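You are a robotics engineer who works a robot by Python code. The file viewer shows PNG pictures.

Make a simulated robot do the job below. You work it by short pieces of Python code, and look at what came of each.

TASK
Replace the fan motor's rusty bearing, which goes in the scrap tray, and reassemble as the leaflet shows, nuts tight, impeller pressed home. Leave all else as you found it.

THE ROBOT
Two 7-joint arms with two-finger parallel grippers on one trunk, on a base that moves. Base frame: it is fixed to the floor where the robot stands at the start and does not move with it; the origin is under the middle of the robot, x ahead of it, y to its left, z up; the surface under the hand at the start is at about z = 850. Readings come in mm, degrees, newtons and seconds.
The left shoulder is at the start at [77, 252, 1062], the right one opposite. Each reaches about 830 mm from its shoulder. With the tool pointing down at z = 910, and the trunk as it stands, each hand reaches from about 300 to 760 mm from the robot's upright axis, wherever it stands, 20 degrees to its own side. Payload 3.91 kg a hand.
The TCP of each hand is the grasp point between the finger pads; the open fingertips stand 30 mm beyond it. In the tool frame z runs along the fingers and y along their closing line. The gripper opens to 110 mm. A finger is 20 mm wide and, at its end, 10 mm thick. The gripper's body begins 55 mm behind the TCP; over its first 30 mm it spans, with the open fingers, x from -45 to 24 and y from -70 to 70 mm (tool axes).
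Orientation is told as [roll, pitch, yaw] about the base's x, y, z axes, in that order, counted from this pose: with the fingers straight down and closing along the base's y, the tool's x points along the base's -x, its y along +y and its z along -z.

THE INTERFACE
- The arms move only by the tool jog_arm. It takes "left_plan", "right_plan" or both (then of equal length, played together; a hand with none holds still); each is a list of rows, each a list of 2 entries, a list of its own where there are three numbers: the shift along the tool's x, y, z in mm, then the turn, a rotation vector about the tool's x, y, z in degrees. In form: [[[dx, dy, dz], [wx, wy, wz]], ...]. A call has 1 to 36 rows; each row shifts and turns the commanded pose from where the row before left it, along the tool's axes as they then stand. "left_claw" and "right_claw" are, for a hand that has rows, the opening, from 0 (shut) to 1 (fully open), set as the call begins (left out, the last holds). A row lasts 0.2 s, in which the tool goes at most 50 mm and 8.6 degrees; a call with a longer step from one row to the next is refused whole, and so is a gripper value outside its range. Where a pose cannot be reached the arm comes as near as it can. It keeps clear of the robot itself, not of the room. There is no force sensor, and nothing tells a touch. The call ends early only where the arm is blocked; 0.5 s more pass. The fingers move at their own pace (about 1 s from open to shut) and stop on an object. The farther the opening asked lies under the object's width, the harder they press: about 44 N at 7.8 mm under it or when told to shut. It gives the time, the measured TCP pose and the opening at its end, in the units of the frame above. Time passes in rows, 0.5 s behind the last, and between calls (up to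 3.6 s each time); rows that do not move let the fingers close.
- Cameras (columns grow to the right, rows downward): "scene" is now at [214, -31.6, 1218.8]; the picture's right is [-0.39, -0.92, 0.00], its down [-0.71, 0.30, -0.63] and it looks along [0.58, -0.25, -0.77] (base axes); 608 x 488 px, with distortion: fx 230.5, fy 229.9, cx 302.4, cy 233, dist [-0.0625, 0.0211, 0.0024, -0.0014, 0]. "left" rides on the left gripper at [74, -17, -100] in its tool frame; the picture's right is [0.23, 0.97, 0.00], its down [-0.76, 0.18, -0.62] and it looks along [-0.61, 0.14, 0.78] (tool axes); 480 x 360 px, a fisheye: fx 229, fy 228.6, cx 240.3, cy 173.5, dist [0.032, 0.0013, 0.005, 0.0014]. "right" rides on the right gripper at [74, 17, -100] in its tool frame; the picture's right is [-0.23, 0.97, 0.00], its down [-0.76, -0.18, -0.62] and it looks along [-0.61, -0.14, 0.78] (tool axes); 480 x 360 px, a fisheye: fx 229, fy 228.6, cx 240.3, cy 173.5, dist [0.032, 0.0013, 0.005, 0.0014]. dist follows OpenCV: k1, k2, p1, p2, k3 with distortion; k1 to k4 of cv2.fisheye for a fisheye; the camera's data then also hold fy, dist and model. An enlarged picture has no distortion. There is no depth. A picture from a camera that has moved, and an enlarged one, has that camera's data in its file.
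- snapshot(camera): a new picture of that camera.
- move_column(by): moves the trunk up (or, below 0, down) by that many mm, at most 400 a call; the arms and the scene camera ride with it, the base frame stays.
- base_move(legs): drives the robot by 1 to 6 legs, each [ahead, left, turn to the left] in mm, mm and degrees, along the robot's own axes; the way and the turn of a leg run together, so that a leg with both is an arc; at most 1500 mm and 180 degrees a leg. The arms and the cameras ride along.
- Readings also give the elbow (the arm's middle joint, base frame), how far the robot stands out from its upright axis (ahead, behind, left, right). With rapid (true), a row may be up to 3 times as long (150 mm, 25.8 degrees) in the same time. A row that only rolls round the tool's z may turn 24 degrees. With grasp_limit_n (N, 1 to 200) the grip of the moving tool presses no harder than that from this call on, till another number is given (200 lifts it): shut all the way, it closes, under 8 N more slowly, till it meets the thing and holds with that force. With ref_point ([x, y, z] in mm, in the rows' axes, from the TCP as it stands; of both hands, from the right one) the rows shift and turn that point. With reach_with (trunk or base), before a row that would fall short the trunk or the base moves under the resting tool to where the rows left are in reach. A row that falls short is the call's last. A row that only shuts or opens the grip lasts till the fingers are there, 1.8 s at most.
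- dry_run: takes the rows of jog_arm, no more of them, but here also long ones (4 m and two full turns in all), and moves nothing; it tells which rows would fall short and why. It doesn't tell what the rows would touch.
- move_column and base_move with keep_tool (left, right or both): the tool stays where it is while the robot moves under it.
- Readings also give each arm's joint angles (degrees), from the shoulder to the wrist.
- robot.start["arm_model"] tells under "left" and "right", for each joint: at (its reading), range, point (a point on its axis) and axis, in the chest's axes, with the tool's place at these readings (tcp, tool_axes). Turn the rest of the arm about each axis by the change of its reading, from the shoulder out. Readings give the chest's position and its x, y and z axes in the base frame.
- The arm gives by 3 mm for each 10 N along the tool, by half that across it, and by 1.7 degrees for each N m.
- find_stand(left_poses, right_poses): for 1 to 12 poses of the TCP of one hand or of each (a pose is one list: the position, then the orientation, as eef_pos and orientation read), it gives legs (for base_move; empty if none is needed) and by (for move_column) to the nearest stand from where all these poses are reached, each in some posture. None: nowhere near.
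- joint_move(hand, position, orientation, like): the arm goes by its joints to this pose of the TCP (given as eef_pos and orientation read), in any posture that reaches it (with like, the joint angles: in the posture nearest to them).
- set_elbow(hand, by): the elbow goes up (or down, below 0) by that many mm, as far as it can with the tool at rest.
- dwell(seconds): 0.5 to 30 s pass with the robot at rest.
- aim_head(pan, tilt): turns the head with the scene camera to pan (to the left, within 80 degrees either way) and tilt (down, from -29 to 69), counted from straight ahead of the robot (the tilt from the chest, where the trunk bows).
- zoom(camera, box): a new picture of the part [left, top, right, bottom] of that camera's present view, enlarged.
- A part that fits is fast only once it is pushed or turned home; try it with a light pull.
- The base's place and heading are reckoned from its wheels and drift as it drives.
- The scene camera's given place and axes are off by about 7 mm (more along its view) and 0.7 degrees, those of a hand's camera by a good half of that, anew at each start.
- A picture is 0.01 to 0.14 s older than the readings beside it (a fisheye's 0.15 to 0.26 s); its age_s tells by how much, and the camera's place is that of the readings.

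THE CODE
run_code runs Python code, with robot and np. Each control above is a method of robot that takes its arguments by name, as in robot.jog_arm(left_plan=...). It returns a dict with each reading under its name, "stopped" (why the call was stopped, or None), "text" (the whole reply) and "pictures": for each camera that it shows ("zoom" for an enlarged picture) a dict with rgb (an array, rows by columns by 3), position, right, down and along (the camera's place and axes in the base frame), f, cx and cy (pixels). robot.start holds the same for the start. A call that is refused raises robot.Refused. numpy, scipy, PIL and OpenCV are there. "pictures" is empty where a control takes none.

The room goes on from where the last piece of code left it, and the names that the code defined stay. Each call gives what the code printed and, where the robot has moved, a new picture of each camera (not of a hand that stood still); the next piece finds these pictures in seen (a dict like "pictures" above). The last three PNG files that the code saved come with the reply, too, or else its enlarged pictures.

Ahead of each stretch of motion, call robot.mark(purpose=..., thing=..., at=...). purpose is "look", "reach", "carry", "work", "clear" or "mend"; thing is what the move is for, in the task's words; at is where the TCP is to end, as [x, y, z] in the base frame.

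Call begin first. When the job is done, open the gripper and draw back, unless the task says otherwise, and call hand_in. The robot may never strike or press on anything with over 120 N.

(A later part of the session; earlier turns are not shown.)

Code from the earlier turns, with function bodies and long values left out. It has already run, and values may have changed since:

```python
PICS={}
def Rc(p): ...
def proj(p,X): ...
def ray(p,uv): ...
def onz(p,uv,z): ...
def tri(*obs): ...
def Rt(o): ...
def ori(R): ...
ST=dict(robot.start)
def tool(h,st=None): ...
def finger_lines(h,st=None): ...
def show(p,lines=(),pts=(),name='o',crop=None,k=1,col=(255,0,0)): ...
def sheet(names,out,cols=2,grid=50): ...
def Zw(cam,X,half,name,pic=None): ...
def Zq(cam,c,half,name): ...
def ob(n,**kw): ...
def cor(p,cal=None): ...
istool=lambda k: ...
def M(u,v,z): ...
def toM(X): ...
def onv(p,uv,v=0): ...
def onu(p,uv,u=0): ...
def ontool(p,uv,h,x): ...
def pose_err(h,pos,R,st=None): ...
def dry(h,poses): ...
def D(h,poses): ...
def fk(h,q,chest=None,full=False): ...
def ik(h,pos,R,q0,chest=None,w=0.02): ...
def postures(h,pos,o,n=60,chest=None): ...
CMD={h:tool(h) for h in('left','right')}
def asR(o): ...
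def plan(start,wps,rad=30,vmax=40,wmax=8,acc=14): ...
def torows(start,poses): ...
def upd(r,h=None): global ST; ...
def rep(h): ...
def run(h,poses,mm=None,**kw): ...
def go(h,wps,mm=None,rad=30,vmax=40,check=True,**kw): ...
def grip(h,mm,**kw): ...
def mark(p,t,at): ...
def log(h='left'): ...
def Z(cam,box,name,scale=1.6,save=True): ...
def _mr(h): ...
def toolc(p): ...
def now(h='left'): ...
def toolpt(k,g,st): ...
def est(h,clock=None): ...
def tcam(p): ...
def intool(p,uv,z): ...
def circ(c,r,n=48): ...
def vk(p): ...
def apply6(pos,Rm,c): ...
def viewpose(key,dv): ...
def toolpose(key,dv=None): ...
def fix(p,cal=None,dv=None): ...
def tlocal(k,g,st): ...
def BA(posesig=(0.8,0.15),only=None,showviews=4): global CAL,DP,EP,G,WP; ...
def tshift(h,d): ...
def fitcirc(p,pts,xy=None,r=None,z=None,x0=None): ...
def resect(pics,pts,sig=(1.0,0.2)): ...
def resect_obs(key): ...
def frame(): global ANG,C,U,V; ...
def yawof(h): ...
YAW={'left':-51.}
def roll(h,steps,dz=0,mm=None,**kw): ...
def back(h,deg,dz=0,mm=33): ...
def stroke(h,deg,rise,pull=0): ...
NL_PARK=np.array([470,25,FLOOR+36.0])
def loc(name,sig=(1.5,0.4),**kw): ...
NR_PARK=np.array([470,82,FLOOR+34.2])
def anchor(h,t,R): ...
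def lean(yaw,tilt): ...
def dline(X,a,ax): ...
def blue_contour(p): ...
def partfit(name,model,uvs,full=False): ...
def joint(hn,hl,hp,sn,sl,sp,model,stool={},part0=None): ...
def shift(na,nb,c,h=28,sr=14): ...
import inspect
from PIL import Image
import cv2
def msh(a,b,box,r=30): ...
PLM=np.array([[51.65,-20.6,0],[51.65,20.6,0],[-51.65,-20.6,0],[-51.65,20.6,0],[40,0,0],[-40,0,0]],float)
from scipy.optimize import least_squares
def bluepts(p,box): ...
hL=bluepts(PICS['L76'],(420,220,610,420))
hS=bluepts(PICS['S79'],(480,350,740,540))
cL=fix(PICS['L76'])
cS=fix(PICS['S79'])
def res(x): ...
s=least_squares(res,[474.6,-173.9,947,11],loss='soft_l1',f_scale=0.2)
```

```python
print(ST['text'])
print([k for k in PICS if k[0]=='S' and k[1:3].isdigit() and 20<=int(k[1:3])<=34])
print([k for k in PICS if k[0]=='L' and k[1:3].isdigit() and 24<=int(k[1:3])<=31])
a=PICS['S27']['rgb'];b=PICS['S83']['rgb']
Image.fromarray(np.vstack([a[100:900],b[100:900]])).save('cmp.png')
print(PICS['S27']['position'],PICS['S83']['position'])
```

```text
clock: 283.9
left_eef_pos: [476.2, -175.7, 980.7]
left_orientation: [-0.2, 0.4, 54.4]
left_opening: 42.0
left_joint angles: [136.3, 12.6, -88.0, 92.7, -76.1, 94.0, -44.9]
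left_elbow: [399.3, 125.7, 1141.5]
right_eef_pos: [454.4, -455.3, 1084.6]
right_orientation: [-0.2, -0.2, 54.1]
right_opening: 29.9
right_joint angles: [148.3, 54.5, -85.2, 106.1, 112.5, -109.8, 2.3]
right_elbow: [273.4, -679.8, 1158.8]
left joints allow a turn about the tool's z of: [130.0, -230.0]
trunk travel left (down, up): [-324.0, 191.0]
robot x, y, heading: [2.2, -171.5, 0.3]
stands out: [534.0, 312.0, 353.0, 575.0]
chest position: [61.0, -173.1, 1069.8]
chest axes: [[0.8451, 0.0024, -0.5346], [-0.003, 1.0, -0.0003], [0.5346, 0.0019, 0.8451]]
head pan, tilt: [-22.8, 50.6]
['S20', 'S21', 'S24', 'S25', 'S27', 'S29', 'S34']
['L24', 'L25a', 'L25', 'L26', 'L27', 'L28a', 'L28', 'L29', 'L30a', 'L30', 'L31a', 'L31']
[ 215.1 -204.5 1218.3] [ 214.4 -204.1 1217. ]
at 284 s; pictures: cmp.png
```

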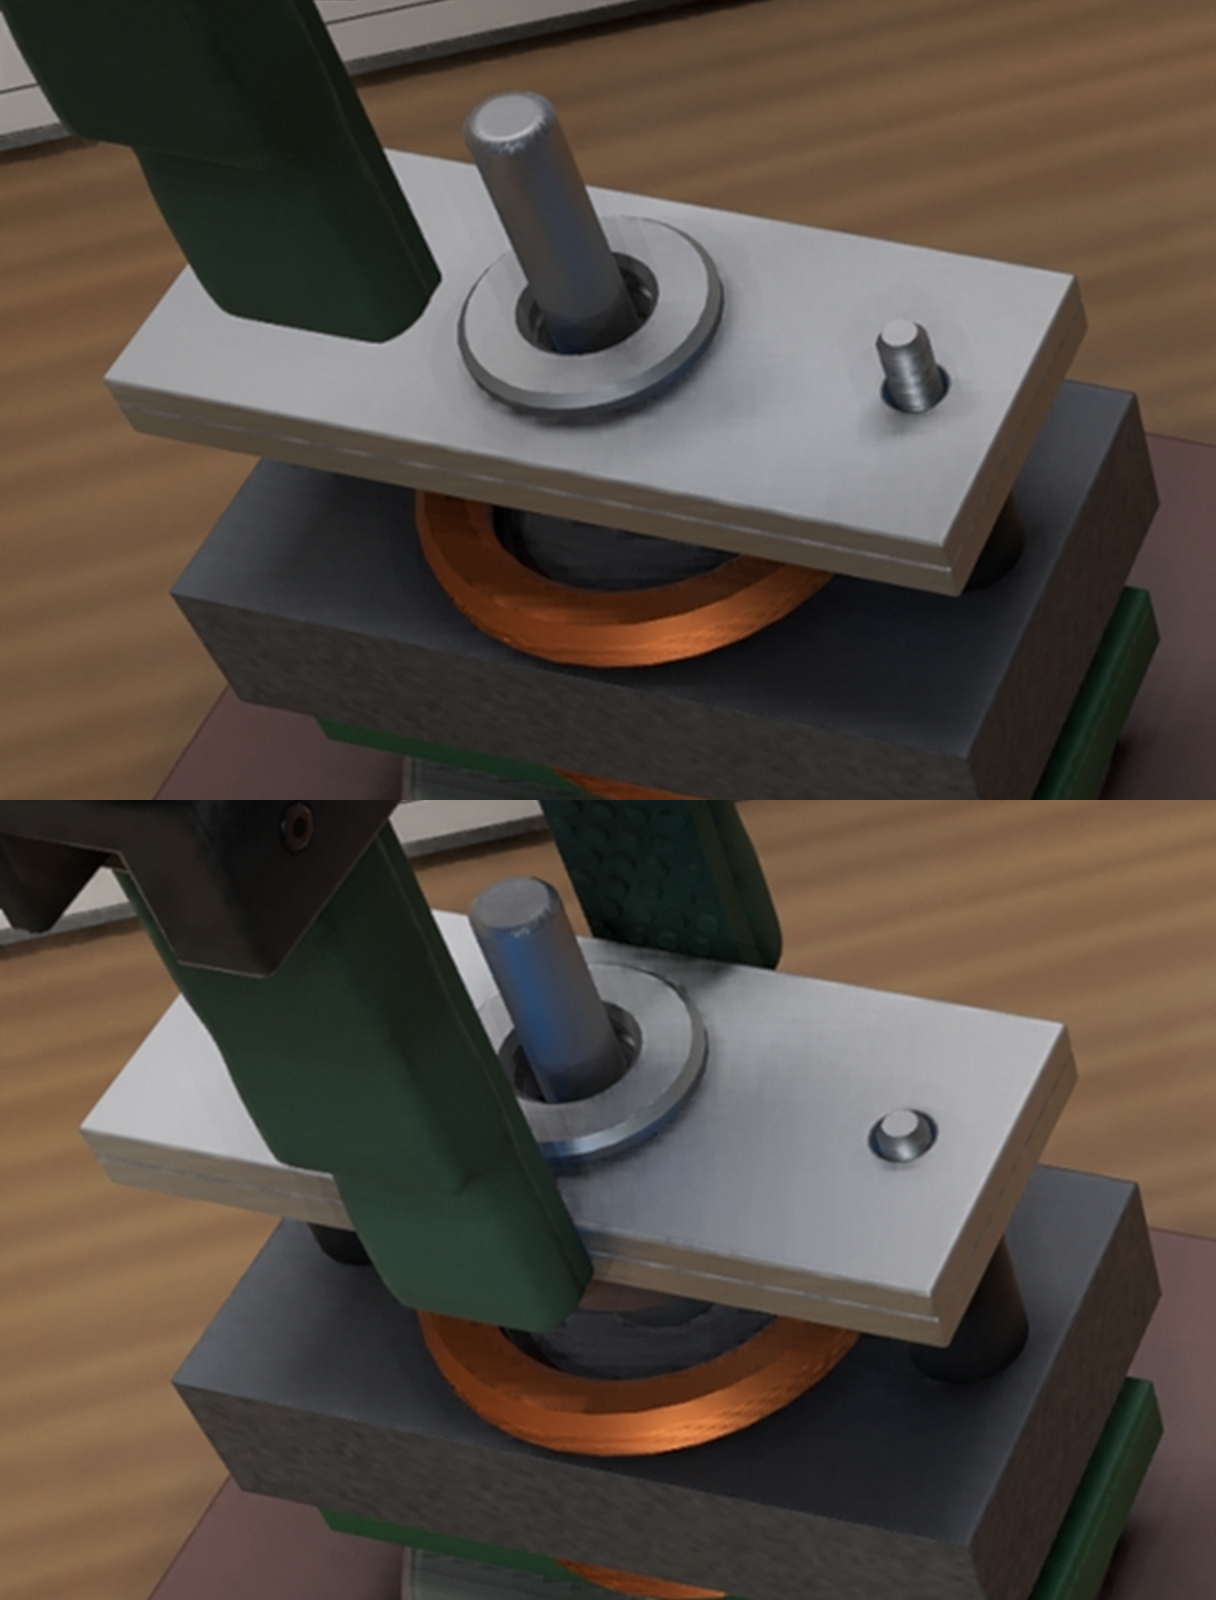

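```python
P=PICS['L83']
for z in (19.6,20.1,20.6):
    print(z,'studR',intool(P,(539,395),z),'studL',intool(P,(410,860),z),'shaft',intool(P,(464,768),z-25.4))
print('holes',intool(P,(534,392),23),intool(P,(406,852),23))
Pb=PICS['L83b']
for zb in (20,20.5,21):
    pts=[(259,528),(679,525),(470,349),(300,645),(640,632),(320,402),(618,400)]
    X=np.array([intool(Pb,uv,zb)[:2] for uv in pts])
    s=least_squares(lambda x:np.hypot(X[:,0]-x[0],X[:,1]-x[1])-x[2],[0,0,7]);print(zb,'boss hole',s.x)
Z('left',[225,140,260,185],'L83c',2)
Z('left',[240,62,280,100],'L83d',2)
Z('left',[215,172,245,202],'L83e',2)
a=PICS['L29']['rgb']
Image.fromarray(a).save('cmp.png')
```

```text
19.6 studR [40.21  0.33 19.6 ] studL [-39.41   0.33  19.6 ] shaft [ 0.72  0.   -5.8 ]
20.1 studR [40.08  0.41 20.1 ] studL [-39.87   0.41  20.1 ] shaft [ 0.36  0.1  -5.3 ]
20.6 studR [39.96  0.49 20.6 ] studL [-40.32   0.48  20.6 ] shaft [-0.    0.19 -4.8 ]
holes [39.57  0.13 23.  ] [-40.77  -0.23  23.  ]
20 boss hole [-1.4   0.14  8.28]
20.5 boss hole [-1.7   0.21  8.31]
21 boss hole [-2.    0.29  8.35]
at 284 s; pictures: L83d.png, L83e.png, cmp.png
```

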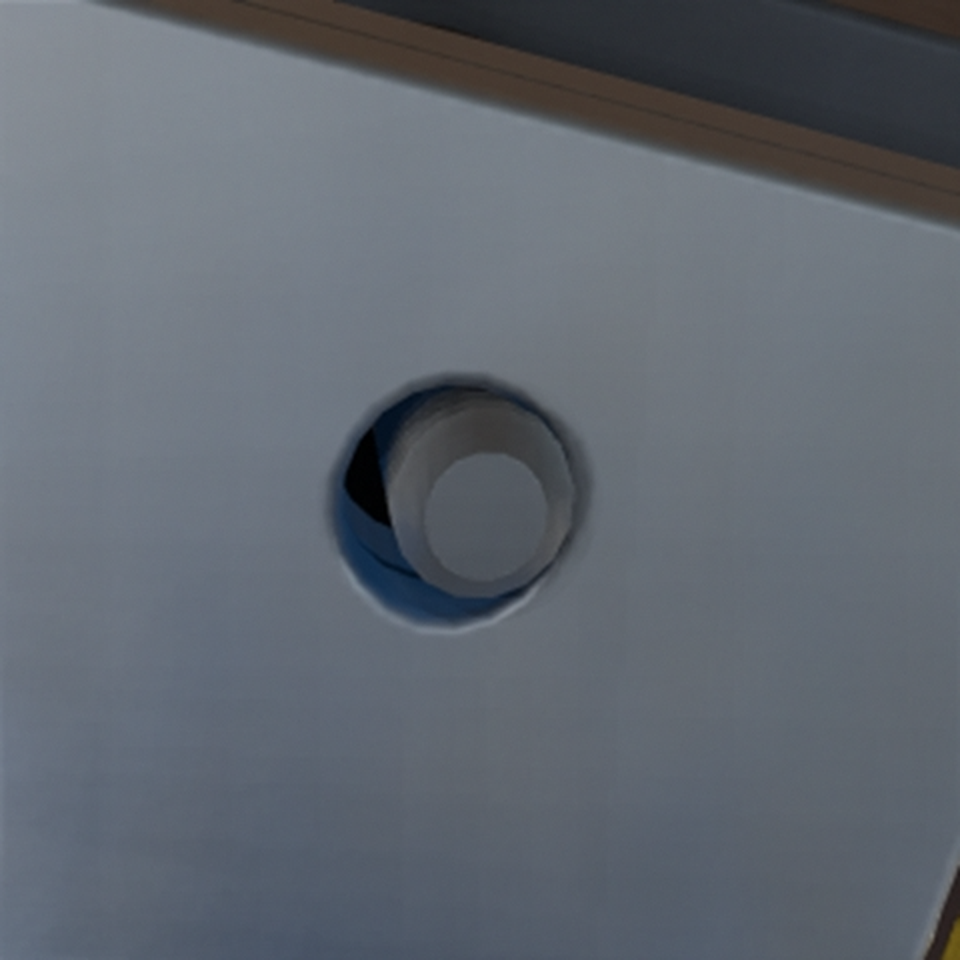

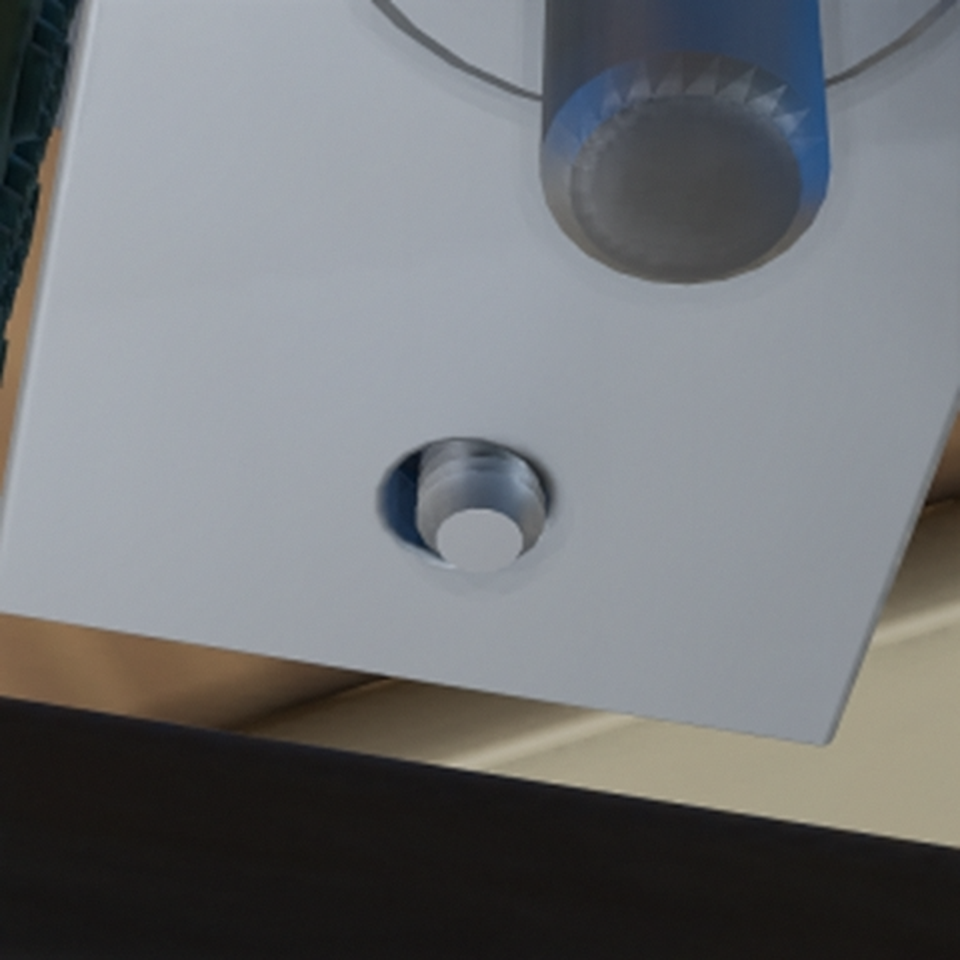

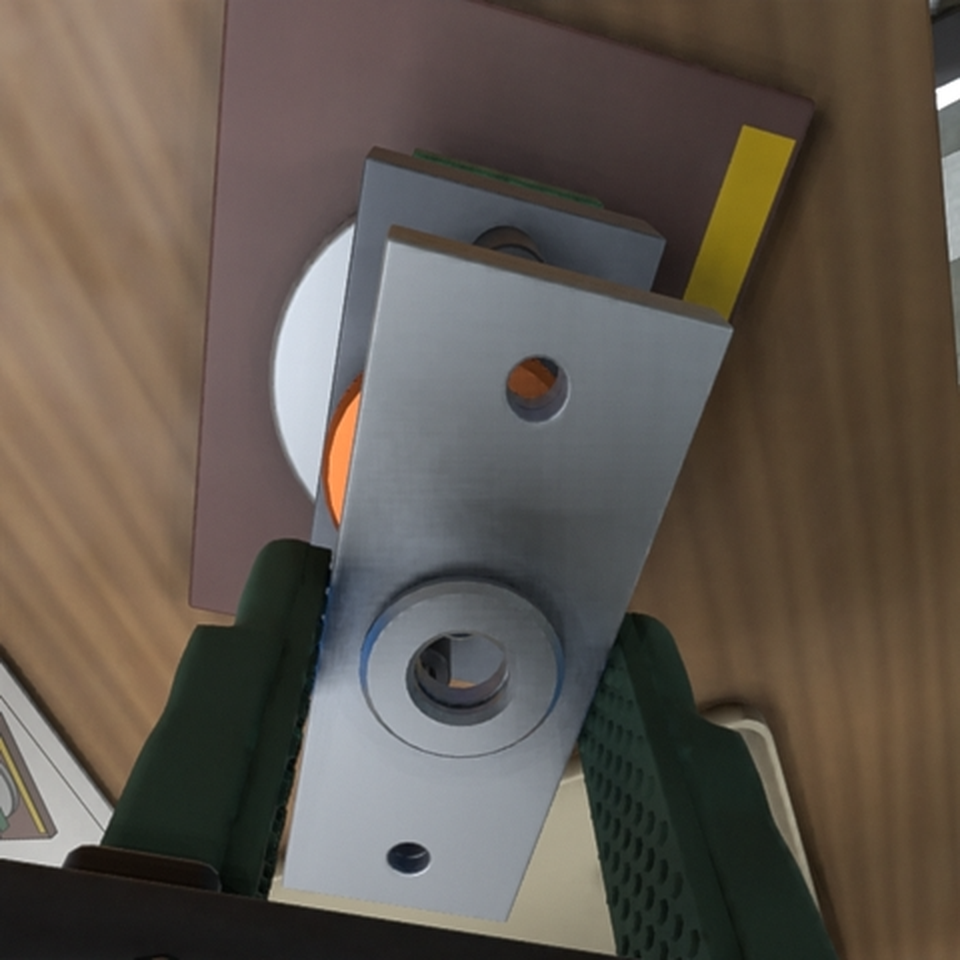

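```python
p=CMD['left'][0].copy()
d=CMD['left'][1]@np.array([0.7,0.3,0])
mark("mend","top plate",list(M(0,0,974.3)))
go('left',[(np.array([p[0],p[1],981.5]),ANG,4),(np.array([p[0]+d[0],p[1]+d[1],982.3]),ANG,1)],rad=0.3)
Z('left',[150,20,340,210],'L84',2)
Z('left',[240,62,280,100],'L84d',2)
Z('left',[215,172,245,202],'L84e',2)
```

```text
left t=285.1 [ 475.5 -176.   982.2] [ 0.2 -0.3 54.3] open 42.0 meas-cmd [ 0.86 -0.1  -0.1 ] [ 0.36 -0.01  0.07] q [136.  12. -88.  93. -76.  95. -45.]
at 285 s; pictures: scene, L84.png, L84d.png, L84e.png
```

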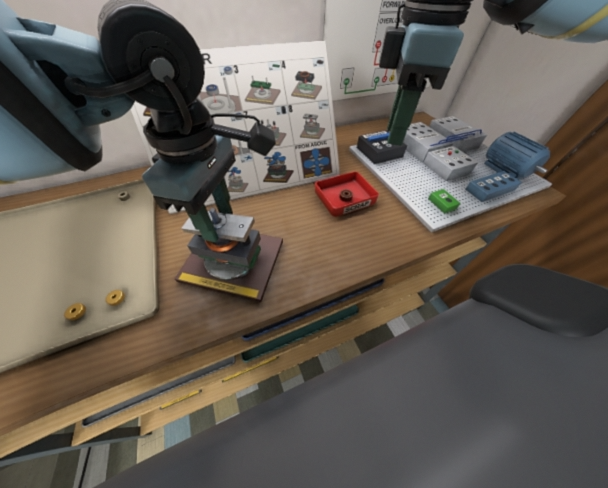

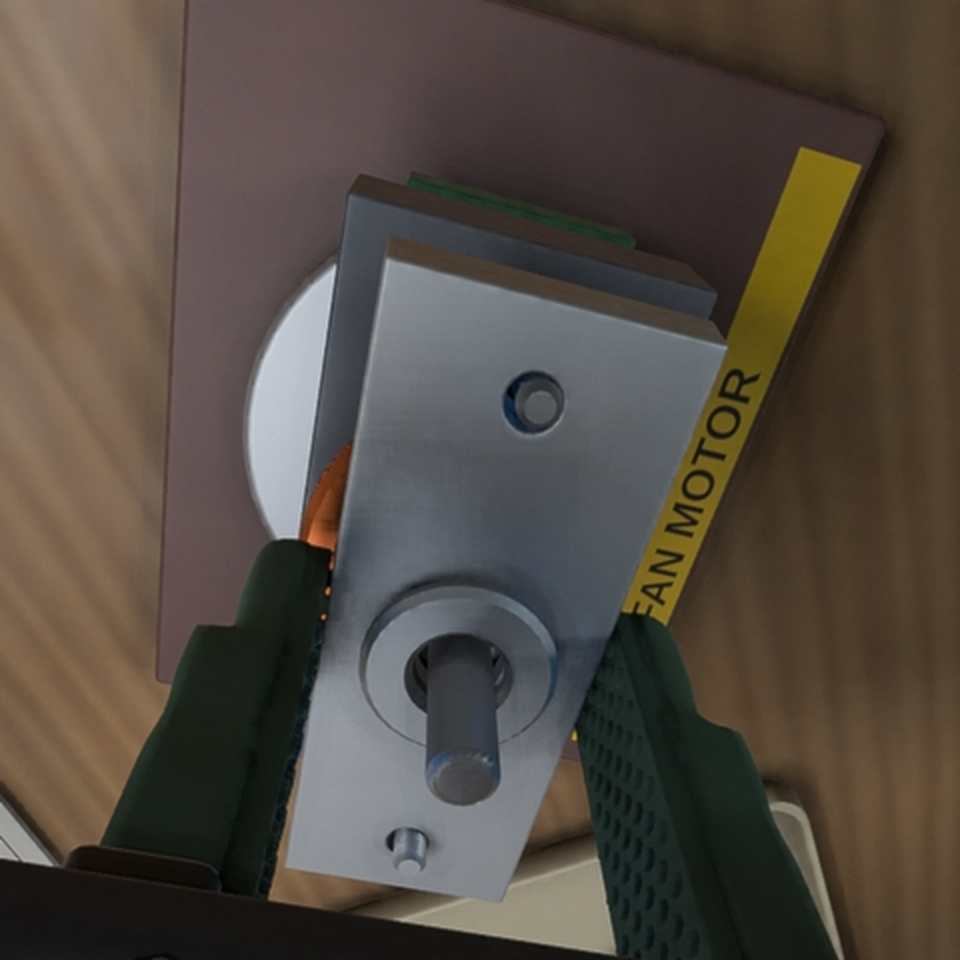

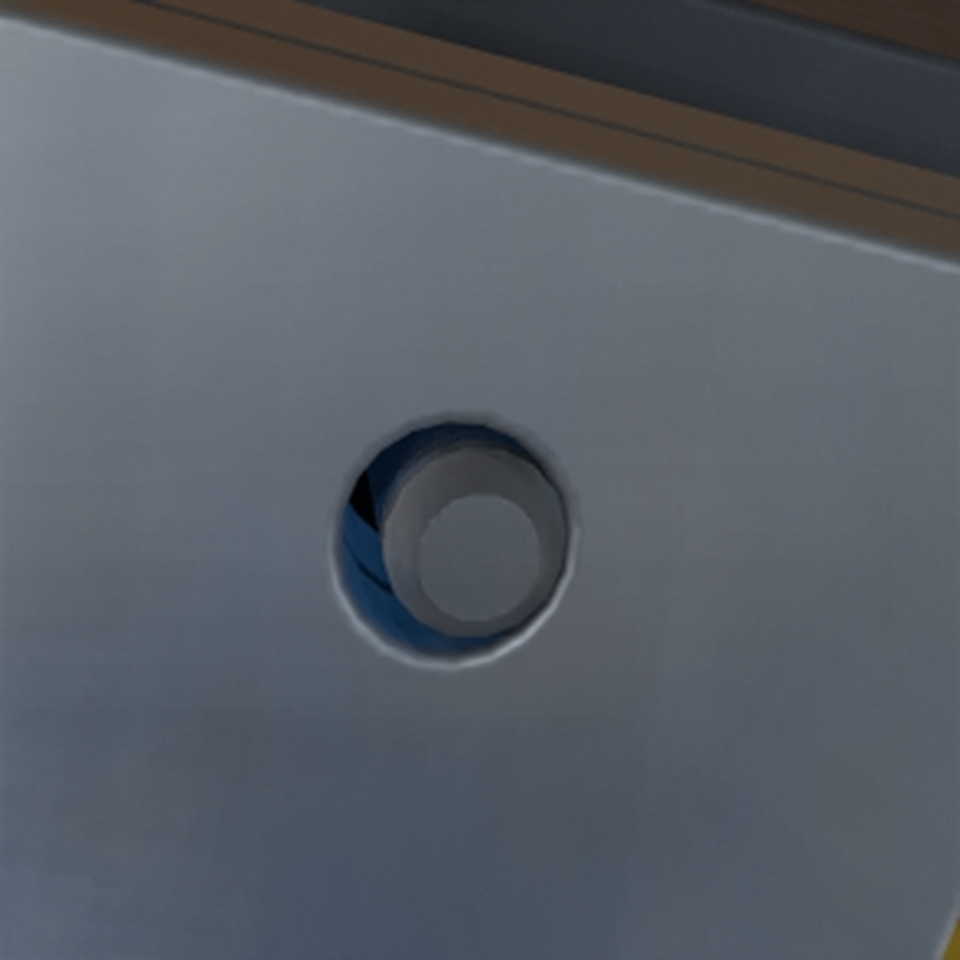

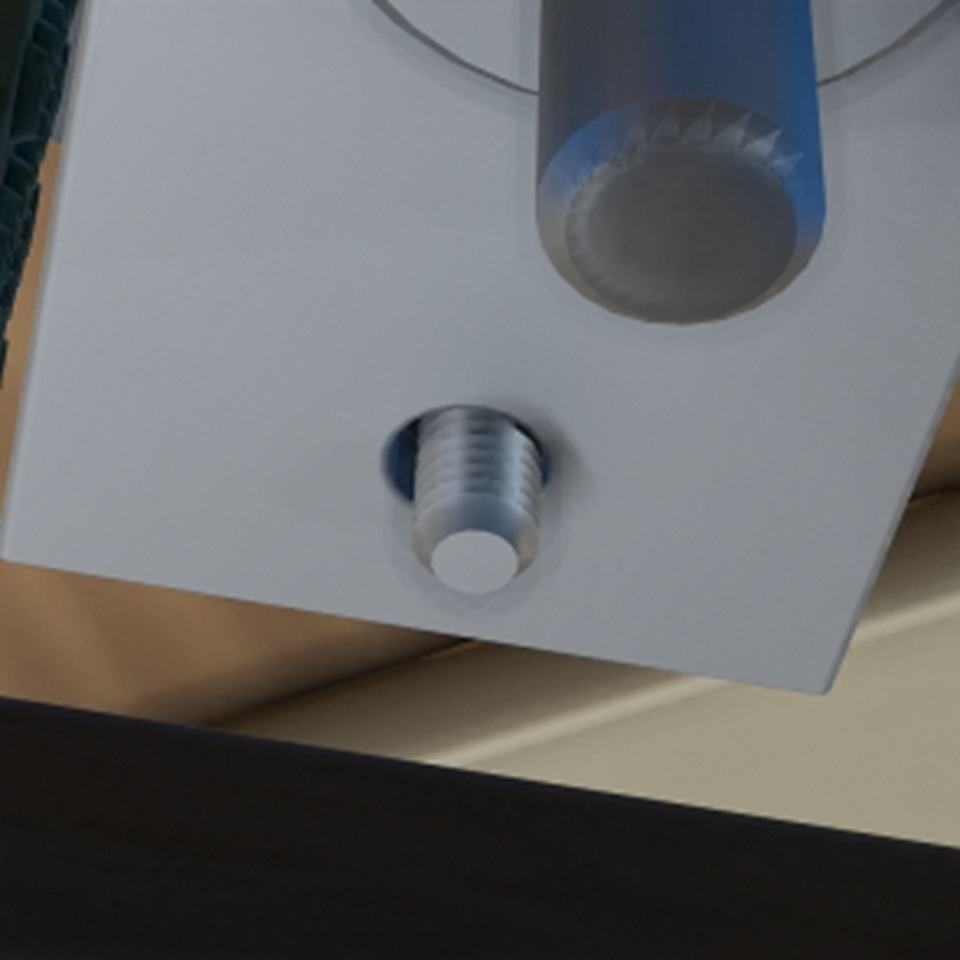

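```python
print(partfit('L84',PLM,[(385,257),(728,348),(285,866),(503,902),(534,402),(407,843)],full=True))
print(partfit('L83',PLM,[(390,249),(722,336),(283,879),(503,914),(534,392),(406,852)],full=True))
Z('scene',[175,195,265,267],'S84',2)
Z('left',[215,115,270,170],'L84b',2)
```

```text
L84 part in tool [-0.64 -0.15 22.18 -0.05 -0.33  4.44] res 1.8
[-0.64 -0.15 22.18 -0.05 -0.33  4.44]
L83 part in tool [-0.54 -0.01 22.85  0.09  0.37  0.07] res 1.2
[-0.54 -0.01 22.85  0.09  0.37  0.07]
at 285 s; pictures: S84.png, L84b.png
```

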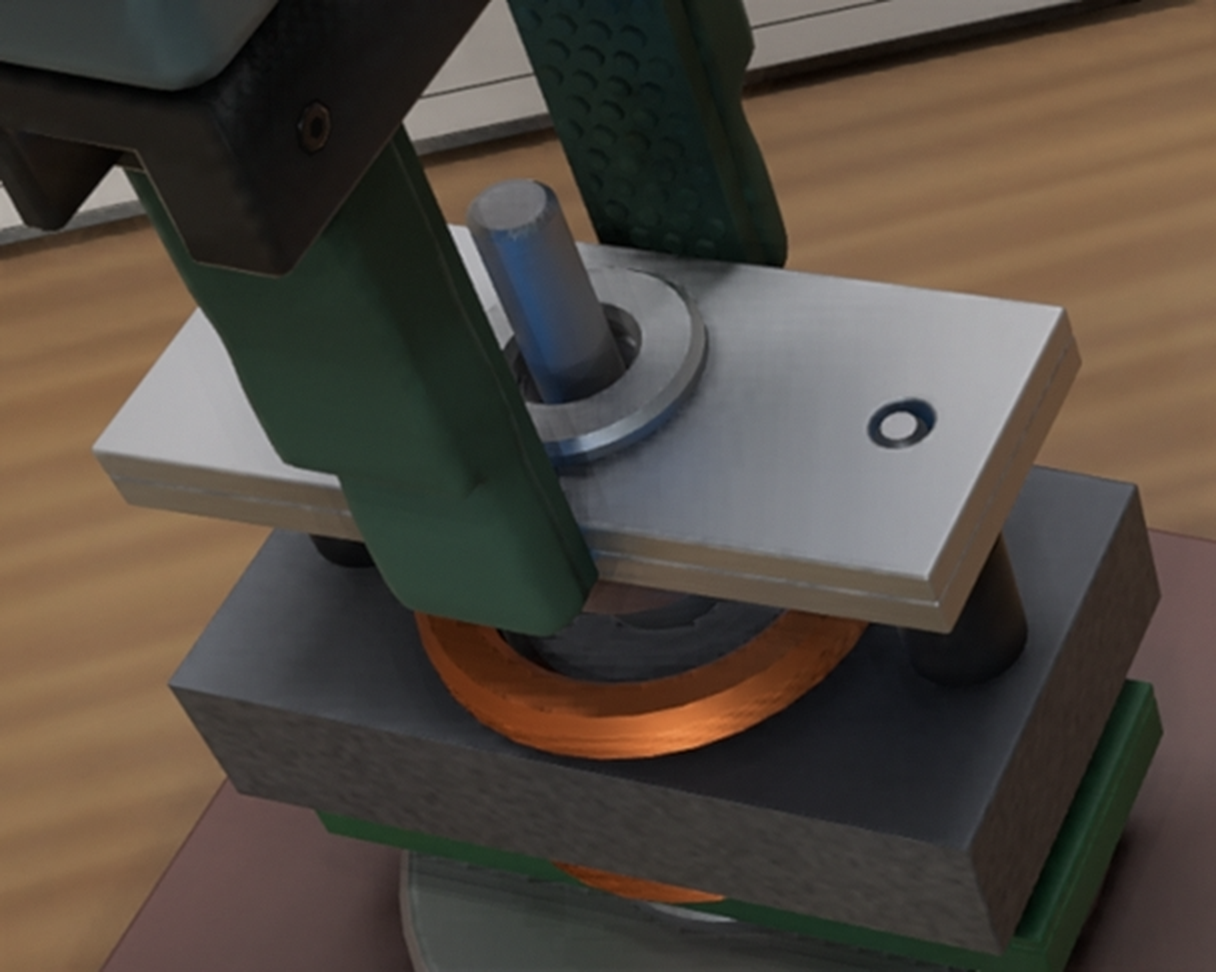

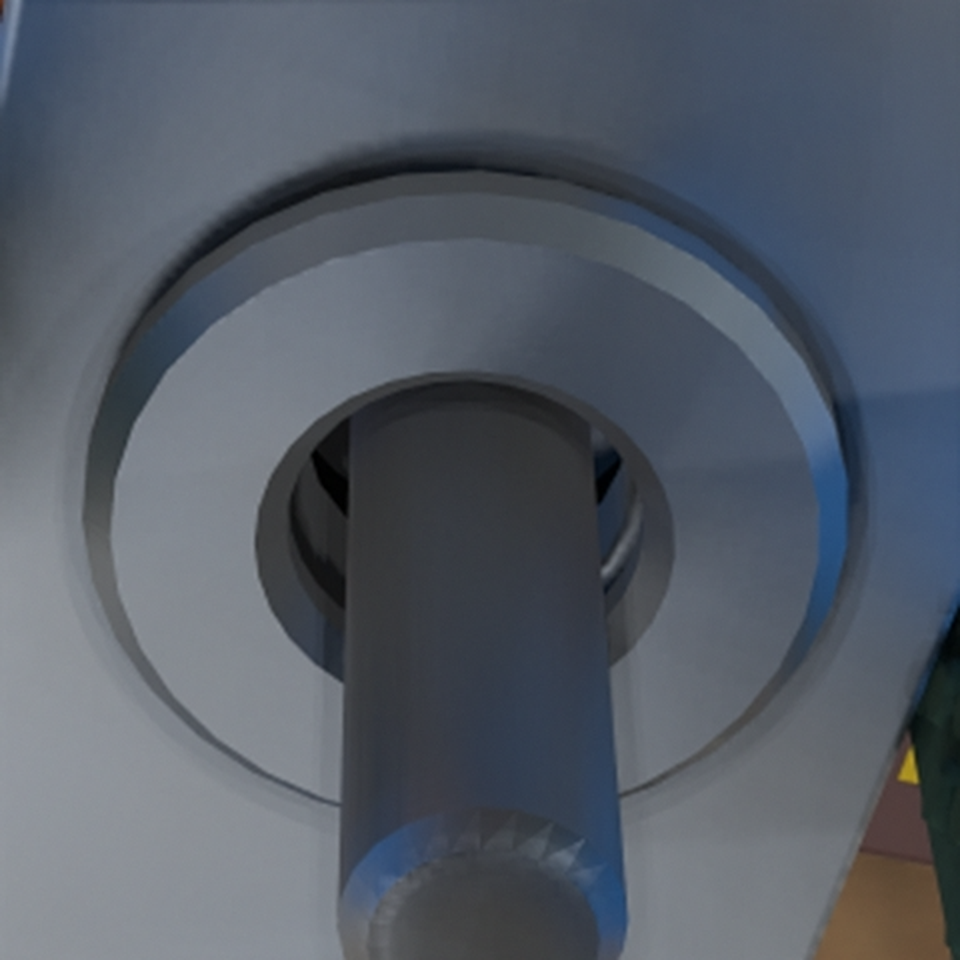

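```python
P=PICS['L84']
t,R=loc('L84',labNR=(861,166),labFR=(800,147),stFRt=(717,296),stBRt=(347,193),studR=(538,405),studL=(409,865))
for z in (19.0,19.5,20.0):
    print(z,'studR',intool(P,(538,405),z),'studL',intool(P,(409,865),z),'shaft',intool(P,(462,778),z-25.4))
for z in (19.0,19.5,20.0):
    print(z,'studR',intool(PICS['L84d'],(479,557),z),'studL',intool(PICS['L84e'],(475,561),z),'shaft',intool(PICS['L84e'],(681,237),z-25.4))
for z in (19.6,20.1,20.6):
    print('83',z,'studR',intool(PICS['L83d'],(486,517),z),'studL',intool(PICS['L83e'],(480,540),z),'shaft',intool(PICS['L83e'],(687,194),z-25.4))
print('holes83',intool(PICS['L83d'],(457,503),22.85),intool(PICS['L83e'],(465,502),22.85))
print('holes84',intool(PICS['L84d'],(455,543),22.18-3.1),intool(PICS['L84e'],(467,460),22.18+3.1))
```

```text
tool [ 474.22 -174.89  980.39] [ 0.08 -0.21 54.24] motor frame [ -1.04   0.28 980.39] fit 3.1 tool-cmd [-0.42  1.01 -1.91]
19.0 studR [39.19  0.46 19.  ] studL [-40.07   0.3   19.  ] shaft [-0.45  0.01 -6.4 ]
19.5 studR [39.07  0.53 19.5 ] studL [-40.53   0.38  19.5 ] shaft [-0.82  0.11 -5.9 ]
20.0 studR [38.94  0.61 20.  ] studL [-40.99   0.46  20.  ] shaft [-1.19  0.2  -5.4 ]
19.0 studR [38.96  0.84 19.  ] studL [-40.74   0.53  19.  ] shaft [-1.26  0.38 -6.4 ]
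19.5 studR [38.83  0.92 19.5 ] studL [-41.2    0.61  19.5 ] shaft [-1.64  0.48 -5.9 ]
20.0 studR [38.7  1.  20. ] studL [-41.66   0.69  20.  ] shaft [-2.01  0.57 -5.4 ]
83 19.6 studR [40.04  0.8  19.6 ] studL [-39.96   0.59  19.6 ] shaft [ 0.1   0.27 -5.8 ]
83 20.1 studR [39.92  0.88 20.1 ] studL [-40.42   0.67  20.1 ] shaft [-0.27  0.36 -5.3 ]
83 20.6 studR [39.8   0.96 20.6 ] studL [-40.87   0.74  20.6 ] shaft [-0.63  0.46 -4.8 ]
holes83 [39.44  0.25 22.85] [-40.73  -0.07  22.85]
holes84 [39.18 -0.02 19.08] [-40.28  -0.15  25.28]
at 285 s; pictures: none, as the robot has not moved
```

```python
p=CMD['left'][0].copy()
d=CMD['left'][1]@np.array([-0.1,0.6,0])
mark("work","top plate",list(M(0,0,973.6)))
go('left',[(np.array([p[0]+d[0],p[1]+d[1],982.0]),ANG,1),(np.array([p[0]+d[0],p[1]+d[1],974.5]),ANG,1.5)],rad=0.2)
Z('left',[150,20,340,210],'L85',2)
Z('scene',[175,195,265,267],'S85',2)
```

```text
left t=286.6 [ 473.9 -175.2  977.1] [-0.1 -0.7 54.4] open 42.0 meas-cmd [-0.31  0.27  2.6 ] [ 0.51 -0.49  0.17] q [136.  12. -88.  93. -77.  94. -44.]
at 287 s; pictures: scene, left, L85.png, S85.png
```

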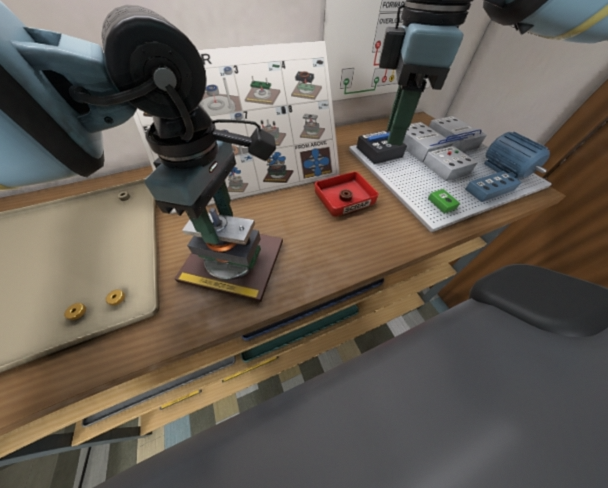

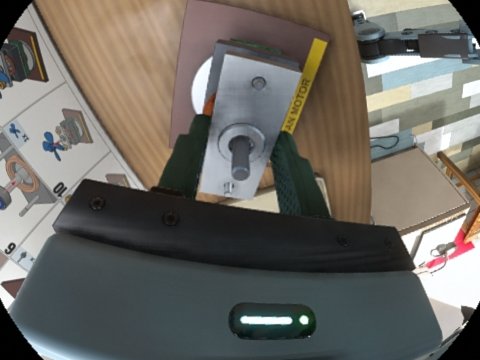

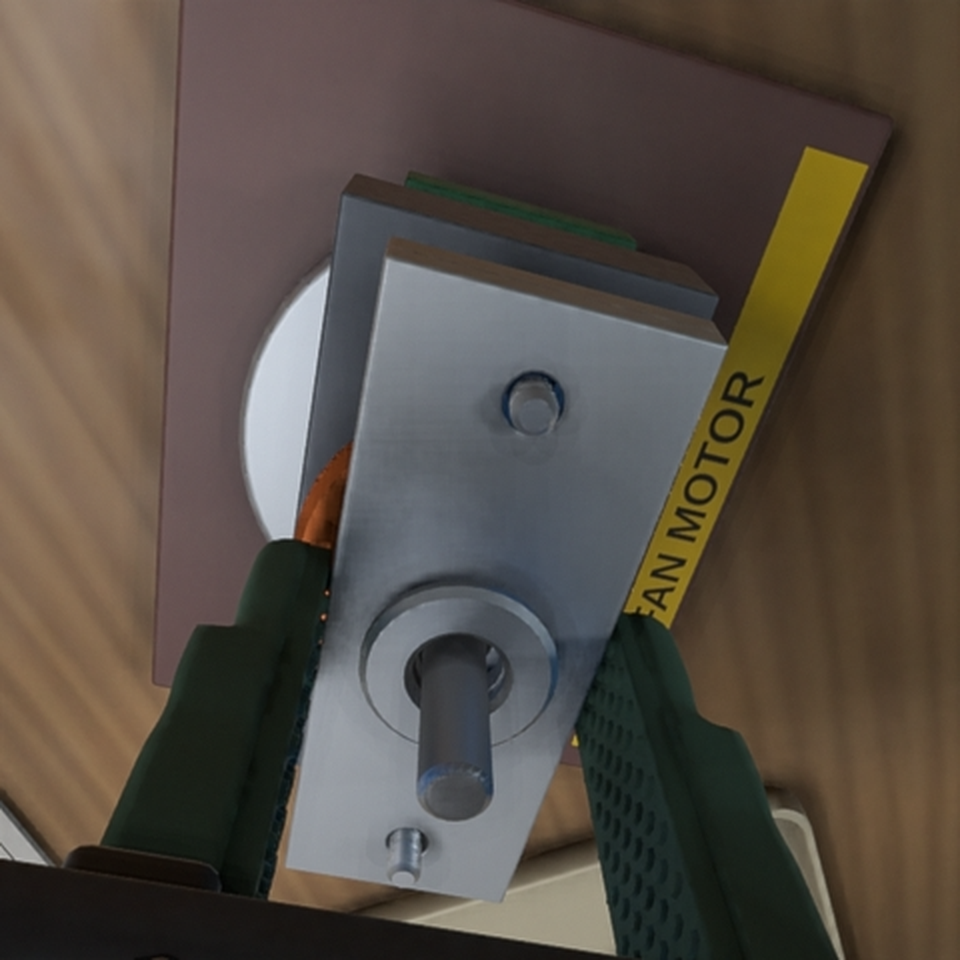

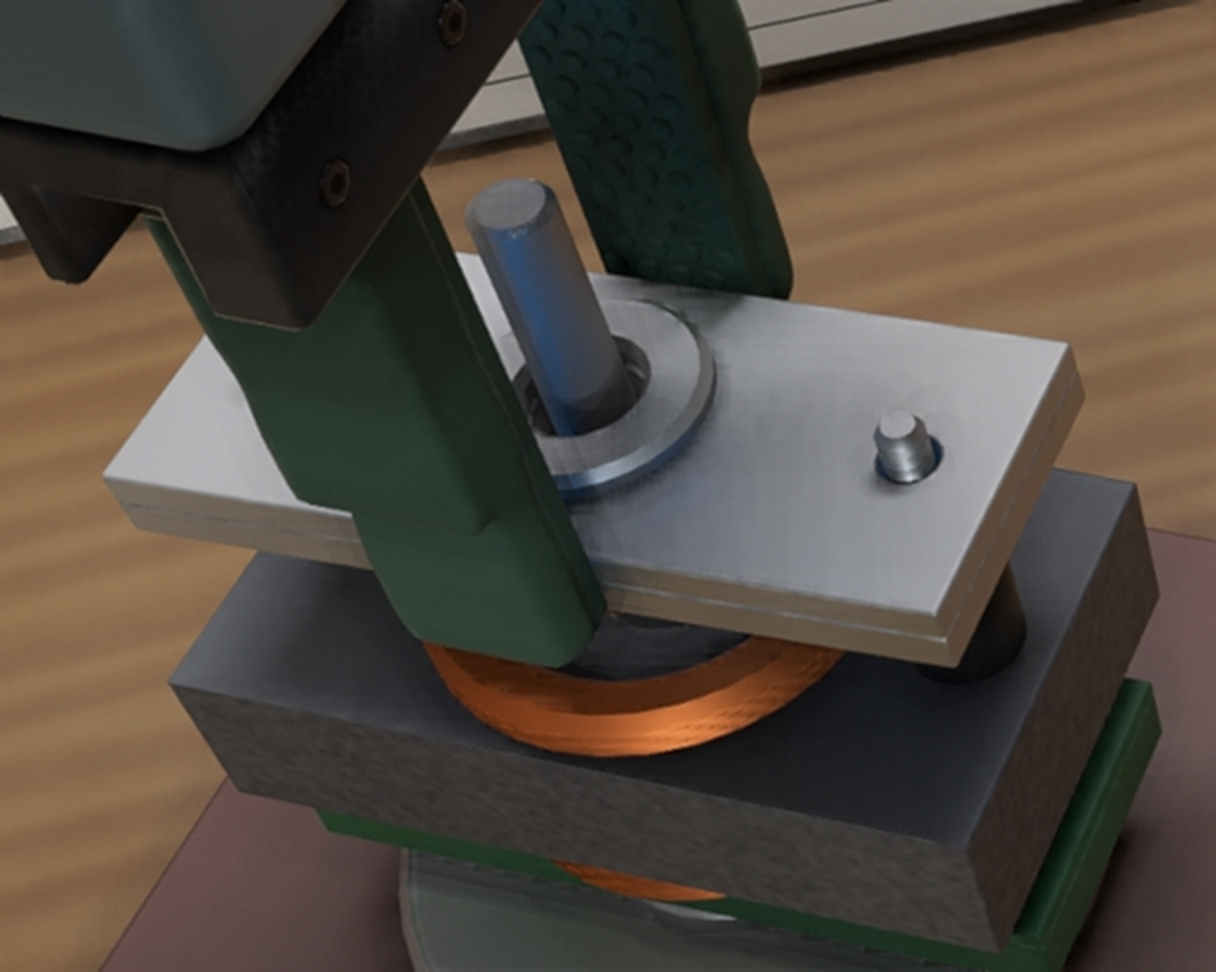

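```python
from scipy.spatial.transform import Rotation as Rot
p0,R0=CMD['left'][0].copy(),CMD['left'][1].copy()
piv=np.array([-40.5,0,34.])+np.array([0,0,-2.0])
Rr=Rot.from_rotvec([0,np.radians(-3.6),0]).as_matrix()
p1=p0+R0@(piv-Rr@piv); R1=R0@Rr
print(R0.T@(p1-p0),p1)
# check sense: right hole must go down (tool z up in value)
h=np.array([39.5,0,19.]);print(R0.T@((p1+R1@h)-(p0+R0@h)))
```

```text
[ 1.93 -0.    2.61] [ 473.08 -177.03  971.89]
[0.66 0.   5.05]
at 287 s; pictures: none, as the robot has not moved
```

```python
Rr=Rot.from_rotvec([0,np.radians(-4.0),0]).as_matrix()
piv=np.array([-36,0,26.])
p1=p0+R0@(piv-Rr@piv); R1=R0@Rr
print(R0.T@(p1-p0))
poses=[]
for s in (0.25,0.5,0.75,1.0):
    Rs=Rot.from_rotvec([0,np.radians(-4.0*s),0]).as_matrix()
    poses.append((p0+R0@(piv-Rs@piv),R0@Rs))
run('left',poses)
Z('left',[150,20,340,210],'L86',2)
Z('scene',[175,195,265,267],'S86',2)
```

```text
[ 1.73 -0.    2.57]
left t=287.7 [ 472.6 -177.   976.1] [ 0.1 -3.4 54.5] open 42.0 meas-cmd [-0.6  -0.13  4.17] [-0.43  0.43  0.28] q [137.  11. -89.  94. -78.  95. -43.]
at 288 s; pictures: scene, L86.png, S86.png
```

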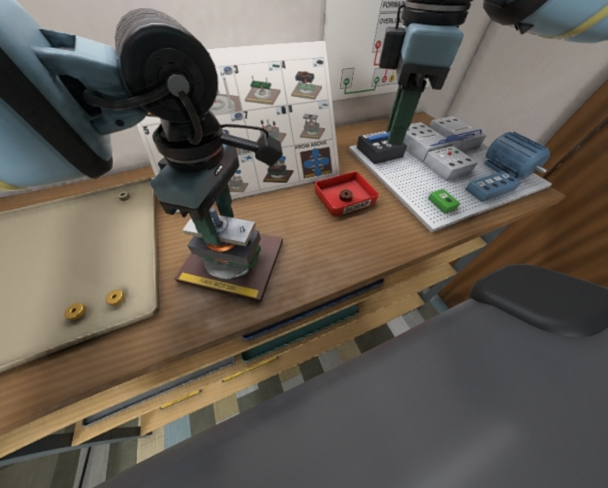

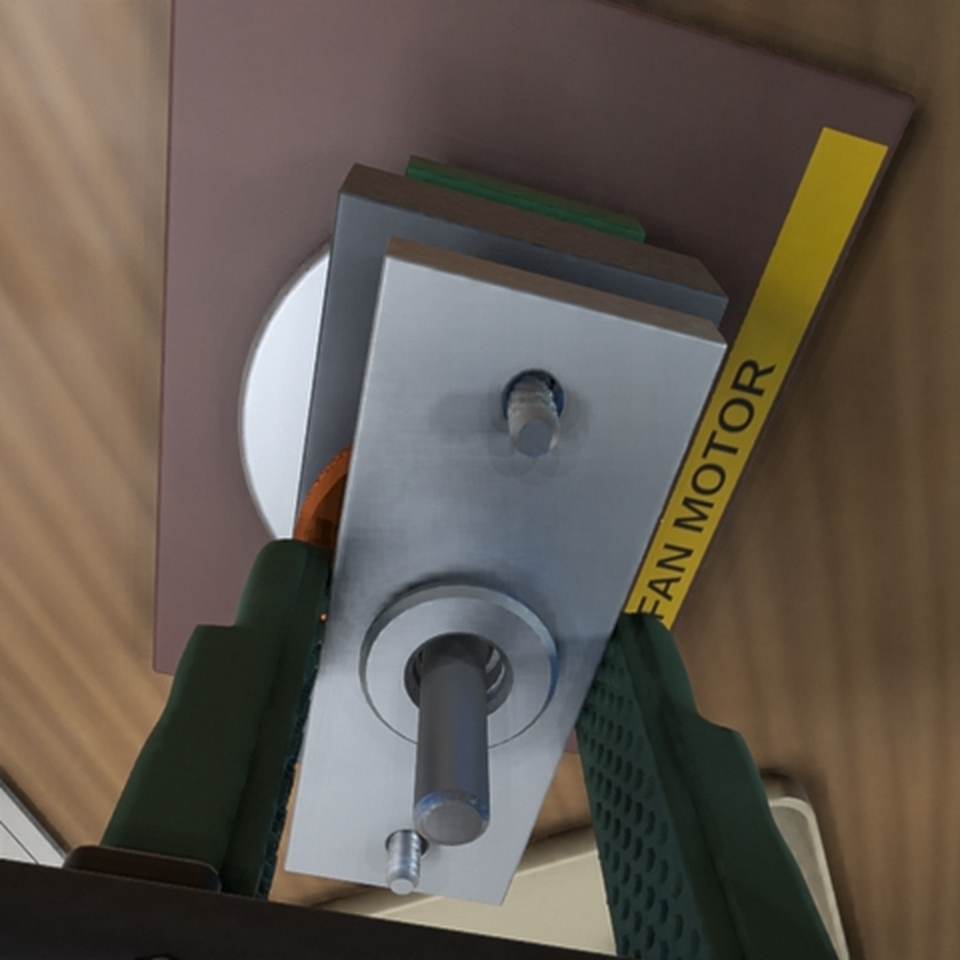

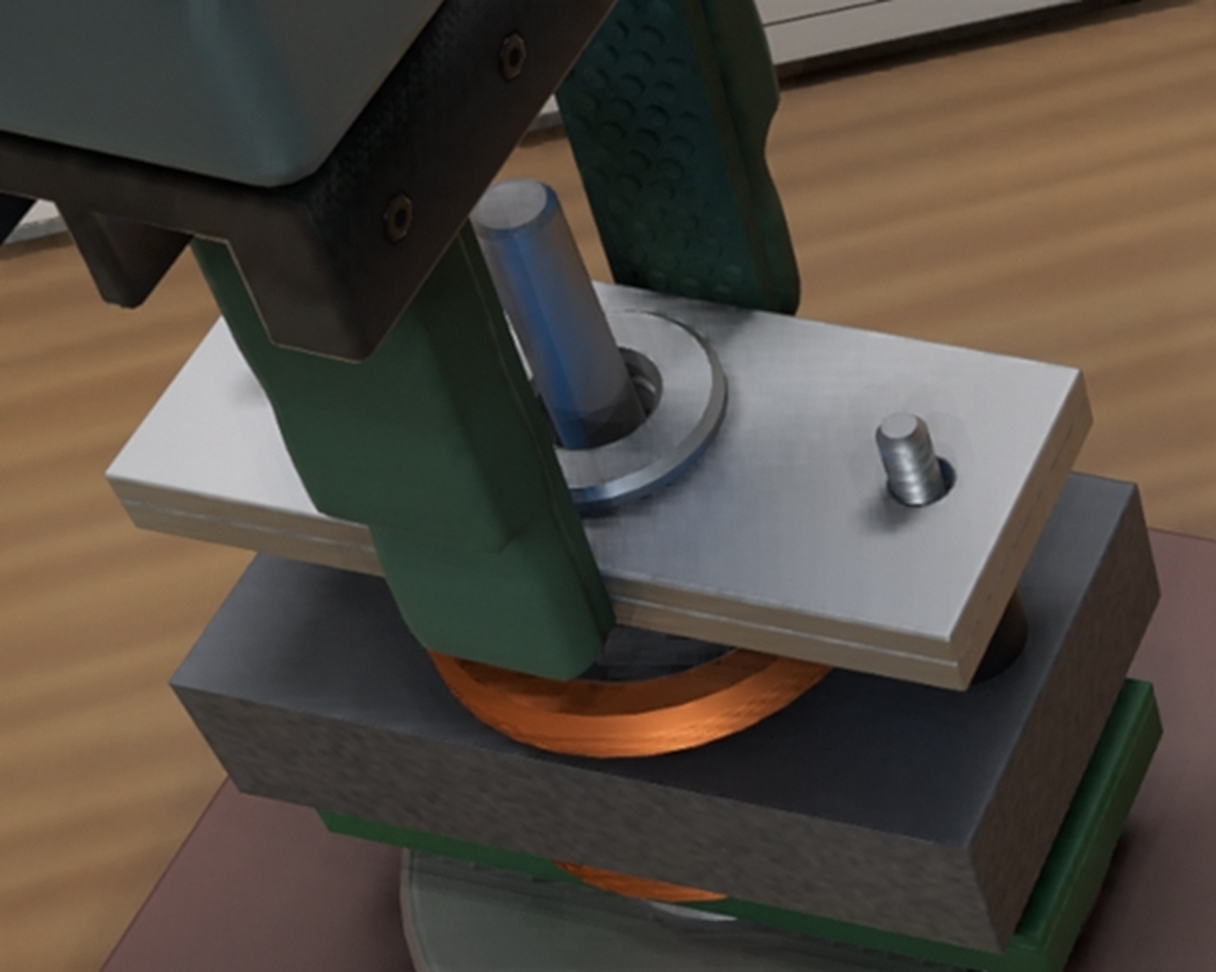

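```python
p=CMD['left'][0].copy();Rt=CMD['left'][1].copy()
mark("clear","top plate",[474.6,-175,1030])
run('left',[(p+np.array([0,0,1.5]),Rt),(p+np.array([0,0,3]),Rt),(p+np.array([0,0,3]),Rt)],mm=54)
print(NL_PARK,NR_PARK)
mark("reach","nut",list(NR_PARK))
go('left',[(np.array([474.4,-175.3,1032.]),ANG,22),(np.array([472,-100,1032.]),ANG+15),(np.array([NR_PARK[0],NR_PARK[1],965.]),108),(np.array([NR_PARK[0],NR_PARK[1],914.]),114,20)],rad=25)
YAW['left']=114
Z('left',[195,90,290,185],'L87',1.5)
Z('scene',[175,195,265,267],'S87',2)
```

```text
Traceback (most recent call last):
  File "code135", line 3, in <module>
    run('left',[(p+np.array([0,0,1.5]),Rt),(p+np.array([0,0,3]),Rt),(p+np.array([0,0,3]),Rt)],mm=54)
    ~~~^^^^^^^^^^^^^^^^^^^^^^^^^^^^^^^^^^^^^^^^^^^^^^^^^^^^^^^^^^^^^^^^^^^^^^^^^^^^^^^^^^^^^^^^^^^^^
  File "code18", line 49, in run
    rep(h); return r
    ~~~^^^
  File "code18", line 41, in rep
    t,R=tool(h); print(h,'t=%.1f'%ST['clock'],t,np.array(ST[h+'_orientation']),'open',ST[h+'_opening'],'meas-cmd',t-CMD[h][0],Rot.from_matrix(R@CMD[h][1].T).as_rotvec(degrees=True),'q',np.round(ST[h+'_joint angles']))
        ~~~~^^^
  File "code7", line 8, in tool
    return np.array(st[h+'_eef_pos'],float),Rt(st[h+'_orientation'])
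                                            ~~^^^^^^^^^^^^^^^^^^^^^^
TypeError: 'numpy.ndarray' object is not callable
at 288 s; pictures: scene, left
```

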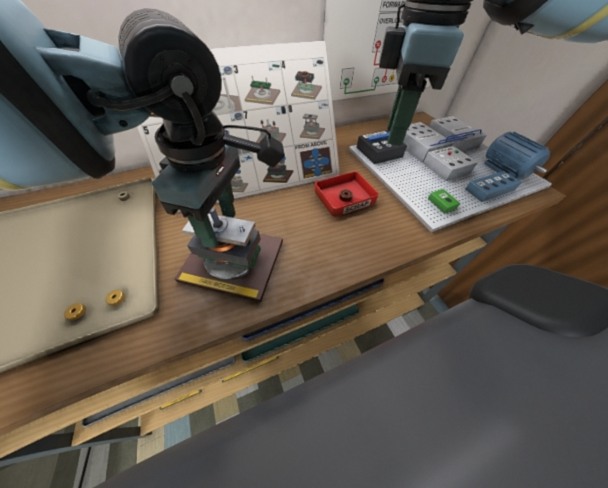

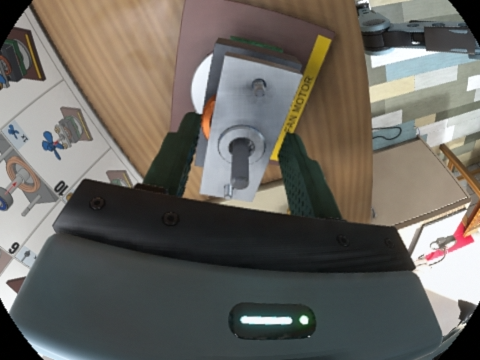

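```python
import types
def Rt(o): return Rot.from_euler('xyz',np.array(o,float),degrees=True).as_matrix()@np.diag([-1.,1,-1])
G=globals()
mine={'a','b','p','q','t','R','d','P','Pb','s','c','h','X','res','out','top','zt','zb','tgt','p0','p1','R0','R1','Rr','Rs','piv','poses','hL','hS','cL','cS','pts','z','v','n','f','uv','msh','t36','t66'}
import dis
def gl(code):
    r={i.argval for i in dis.get_instructions(code) if i.opname=='LOAD_GLOBAL'}
    for k in code.co_consts:
        if isinstance(k,types.CodeType): r|=gl(k)
    return r
for name,fn in list(G.items()):
    if isinstance(fn,types.FunctionType) and fn.__globals__ is G:
        u=gl(fn.__code__)
        if u&mine: print(name,u&mine)
        if 'Rt' in u: print('   uses Rt:',name)
rep('left');print(CMD['left'][0],ori(CMD['left'][1]))
dis.dis(Rt) if False else None
```

```text
uses Rt: tool
   uses Rt: dry
   uses Rt: postures
   uses Rt: asR
   uses Rt: roll
   uses Rt: anchor
   uses Rt: lean
res {'hL', 'hS', 'cL', 'cS'}
left t=288.4 [ 472.3 -177.9  974.5] [ 0.2 -4.  54.4] open 53.9 meas-cmd [-0.9  -1.03 -0.43] [0.12 0.16 0.18] q [137.  11. -90.  94. -78.  95. -43.]
[ 473.2  -176.87  974.93] [-0.   -4.   54.23]
at 288 s; pictures: none, as the robot has not moved
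```

```python
print(np.round(asR(ANG),3),ori(asR(114)))
assert abs(ori(asR(114))[2]-114)<1e-6
print(NL_PARK,NR_PARK)
mark("reach","nut",list(NR_PARK))
go('left',[(np.array([474.4,-175.3,1032.]),ANG,22),(np.array([472,-100,1032.]),ANG+15),(np.array([NR_PARK[0],NR_PARK[1],965.]),108),(np.array([NR_PARK[0],NR_PARK[1],914.]),114,20)],rad=25)
YAW['left']=114
Z('left',[195,90,290,185],'L87',1.5)
Z('scene',[175,195,265,267],'S87',2)
```

```text
[[-0.58 -0.81  0.  ]
 [-0.81  0.58  0.  ]
 [ 0.    0.   -1.  ]] [  0.   0. 114.]
[469.1  23.9 889.2] [468.7  81.6 888. ]
left t=291.7 [469.3  80.1 915.3] [  0.1  -0.1 114.2] open 53.9 meas-cmd [ 0.6 -1.5  1.3] [0.05 0.13 0.2 ] q [133.  54. -96. 115. -83.  90.  -6.]
at 292 s; pictures: scene, left, L87.png, S87.png
```

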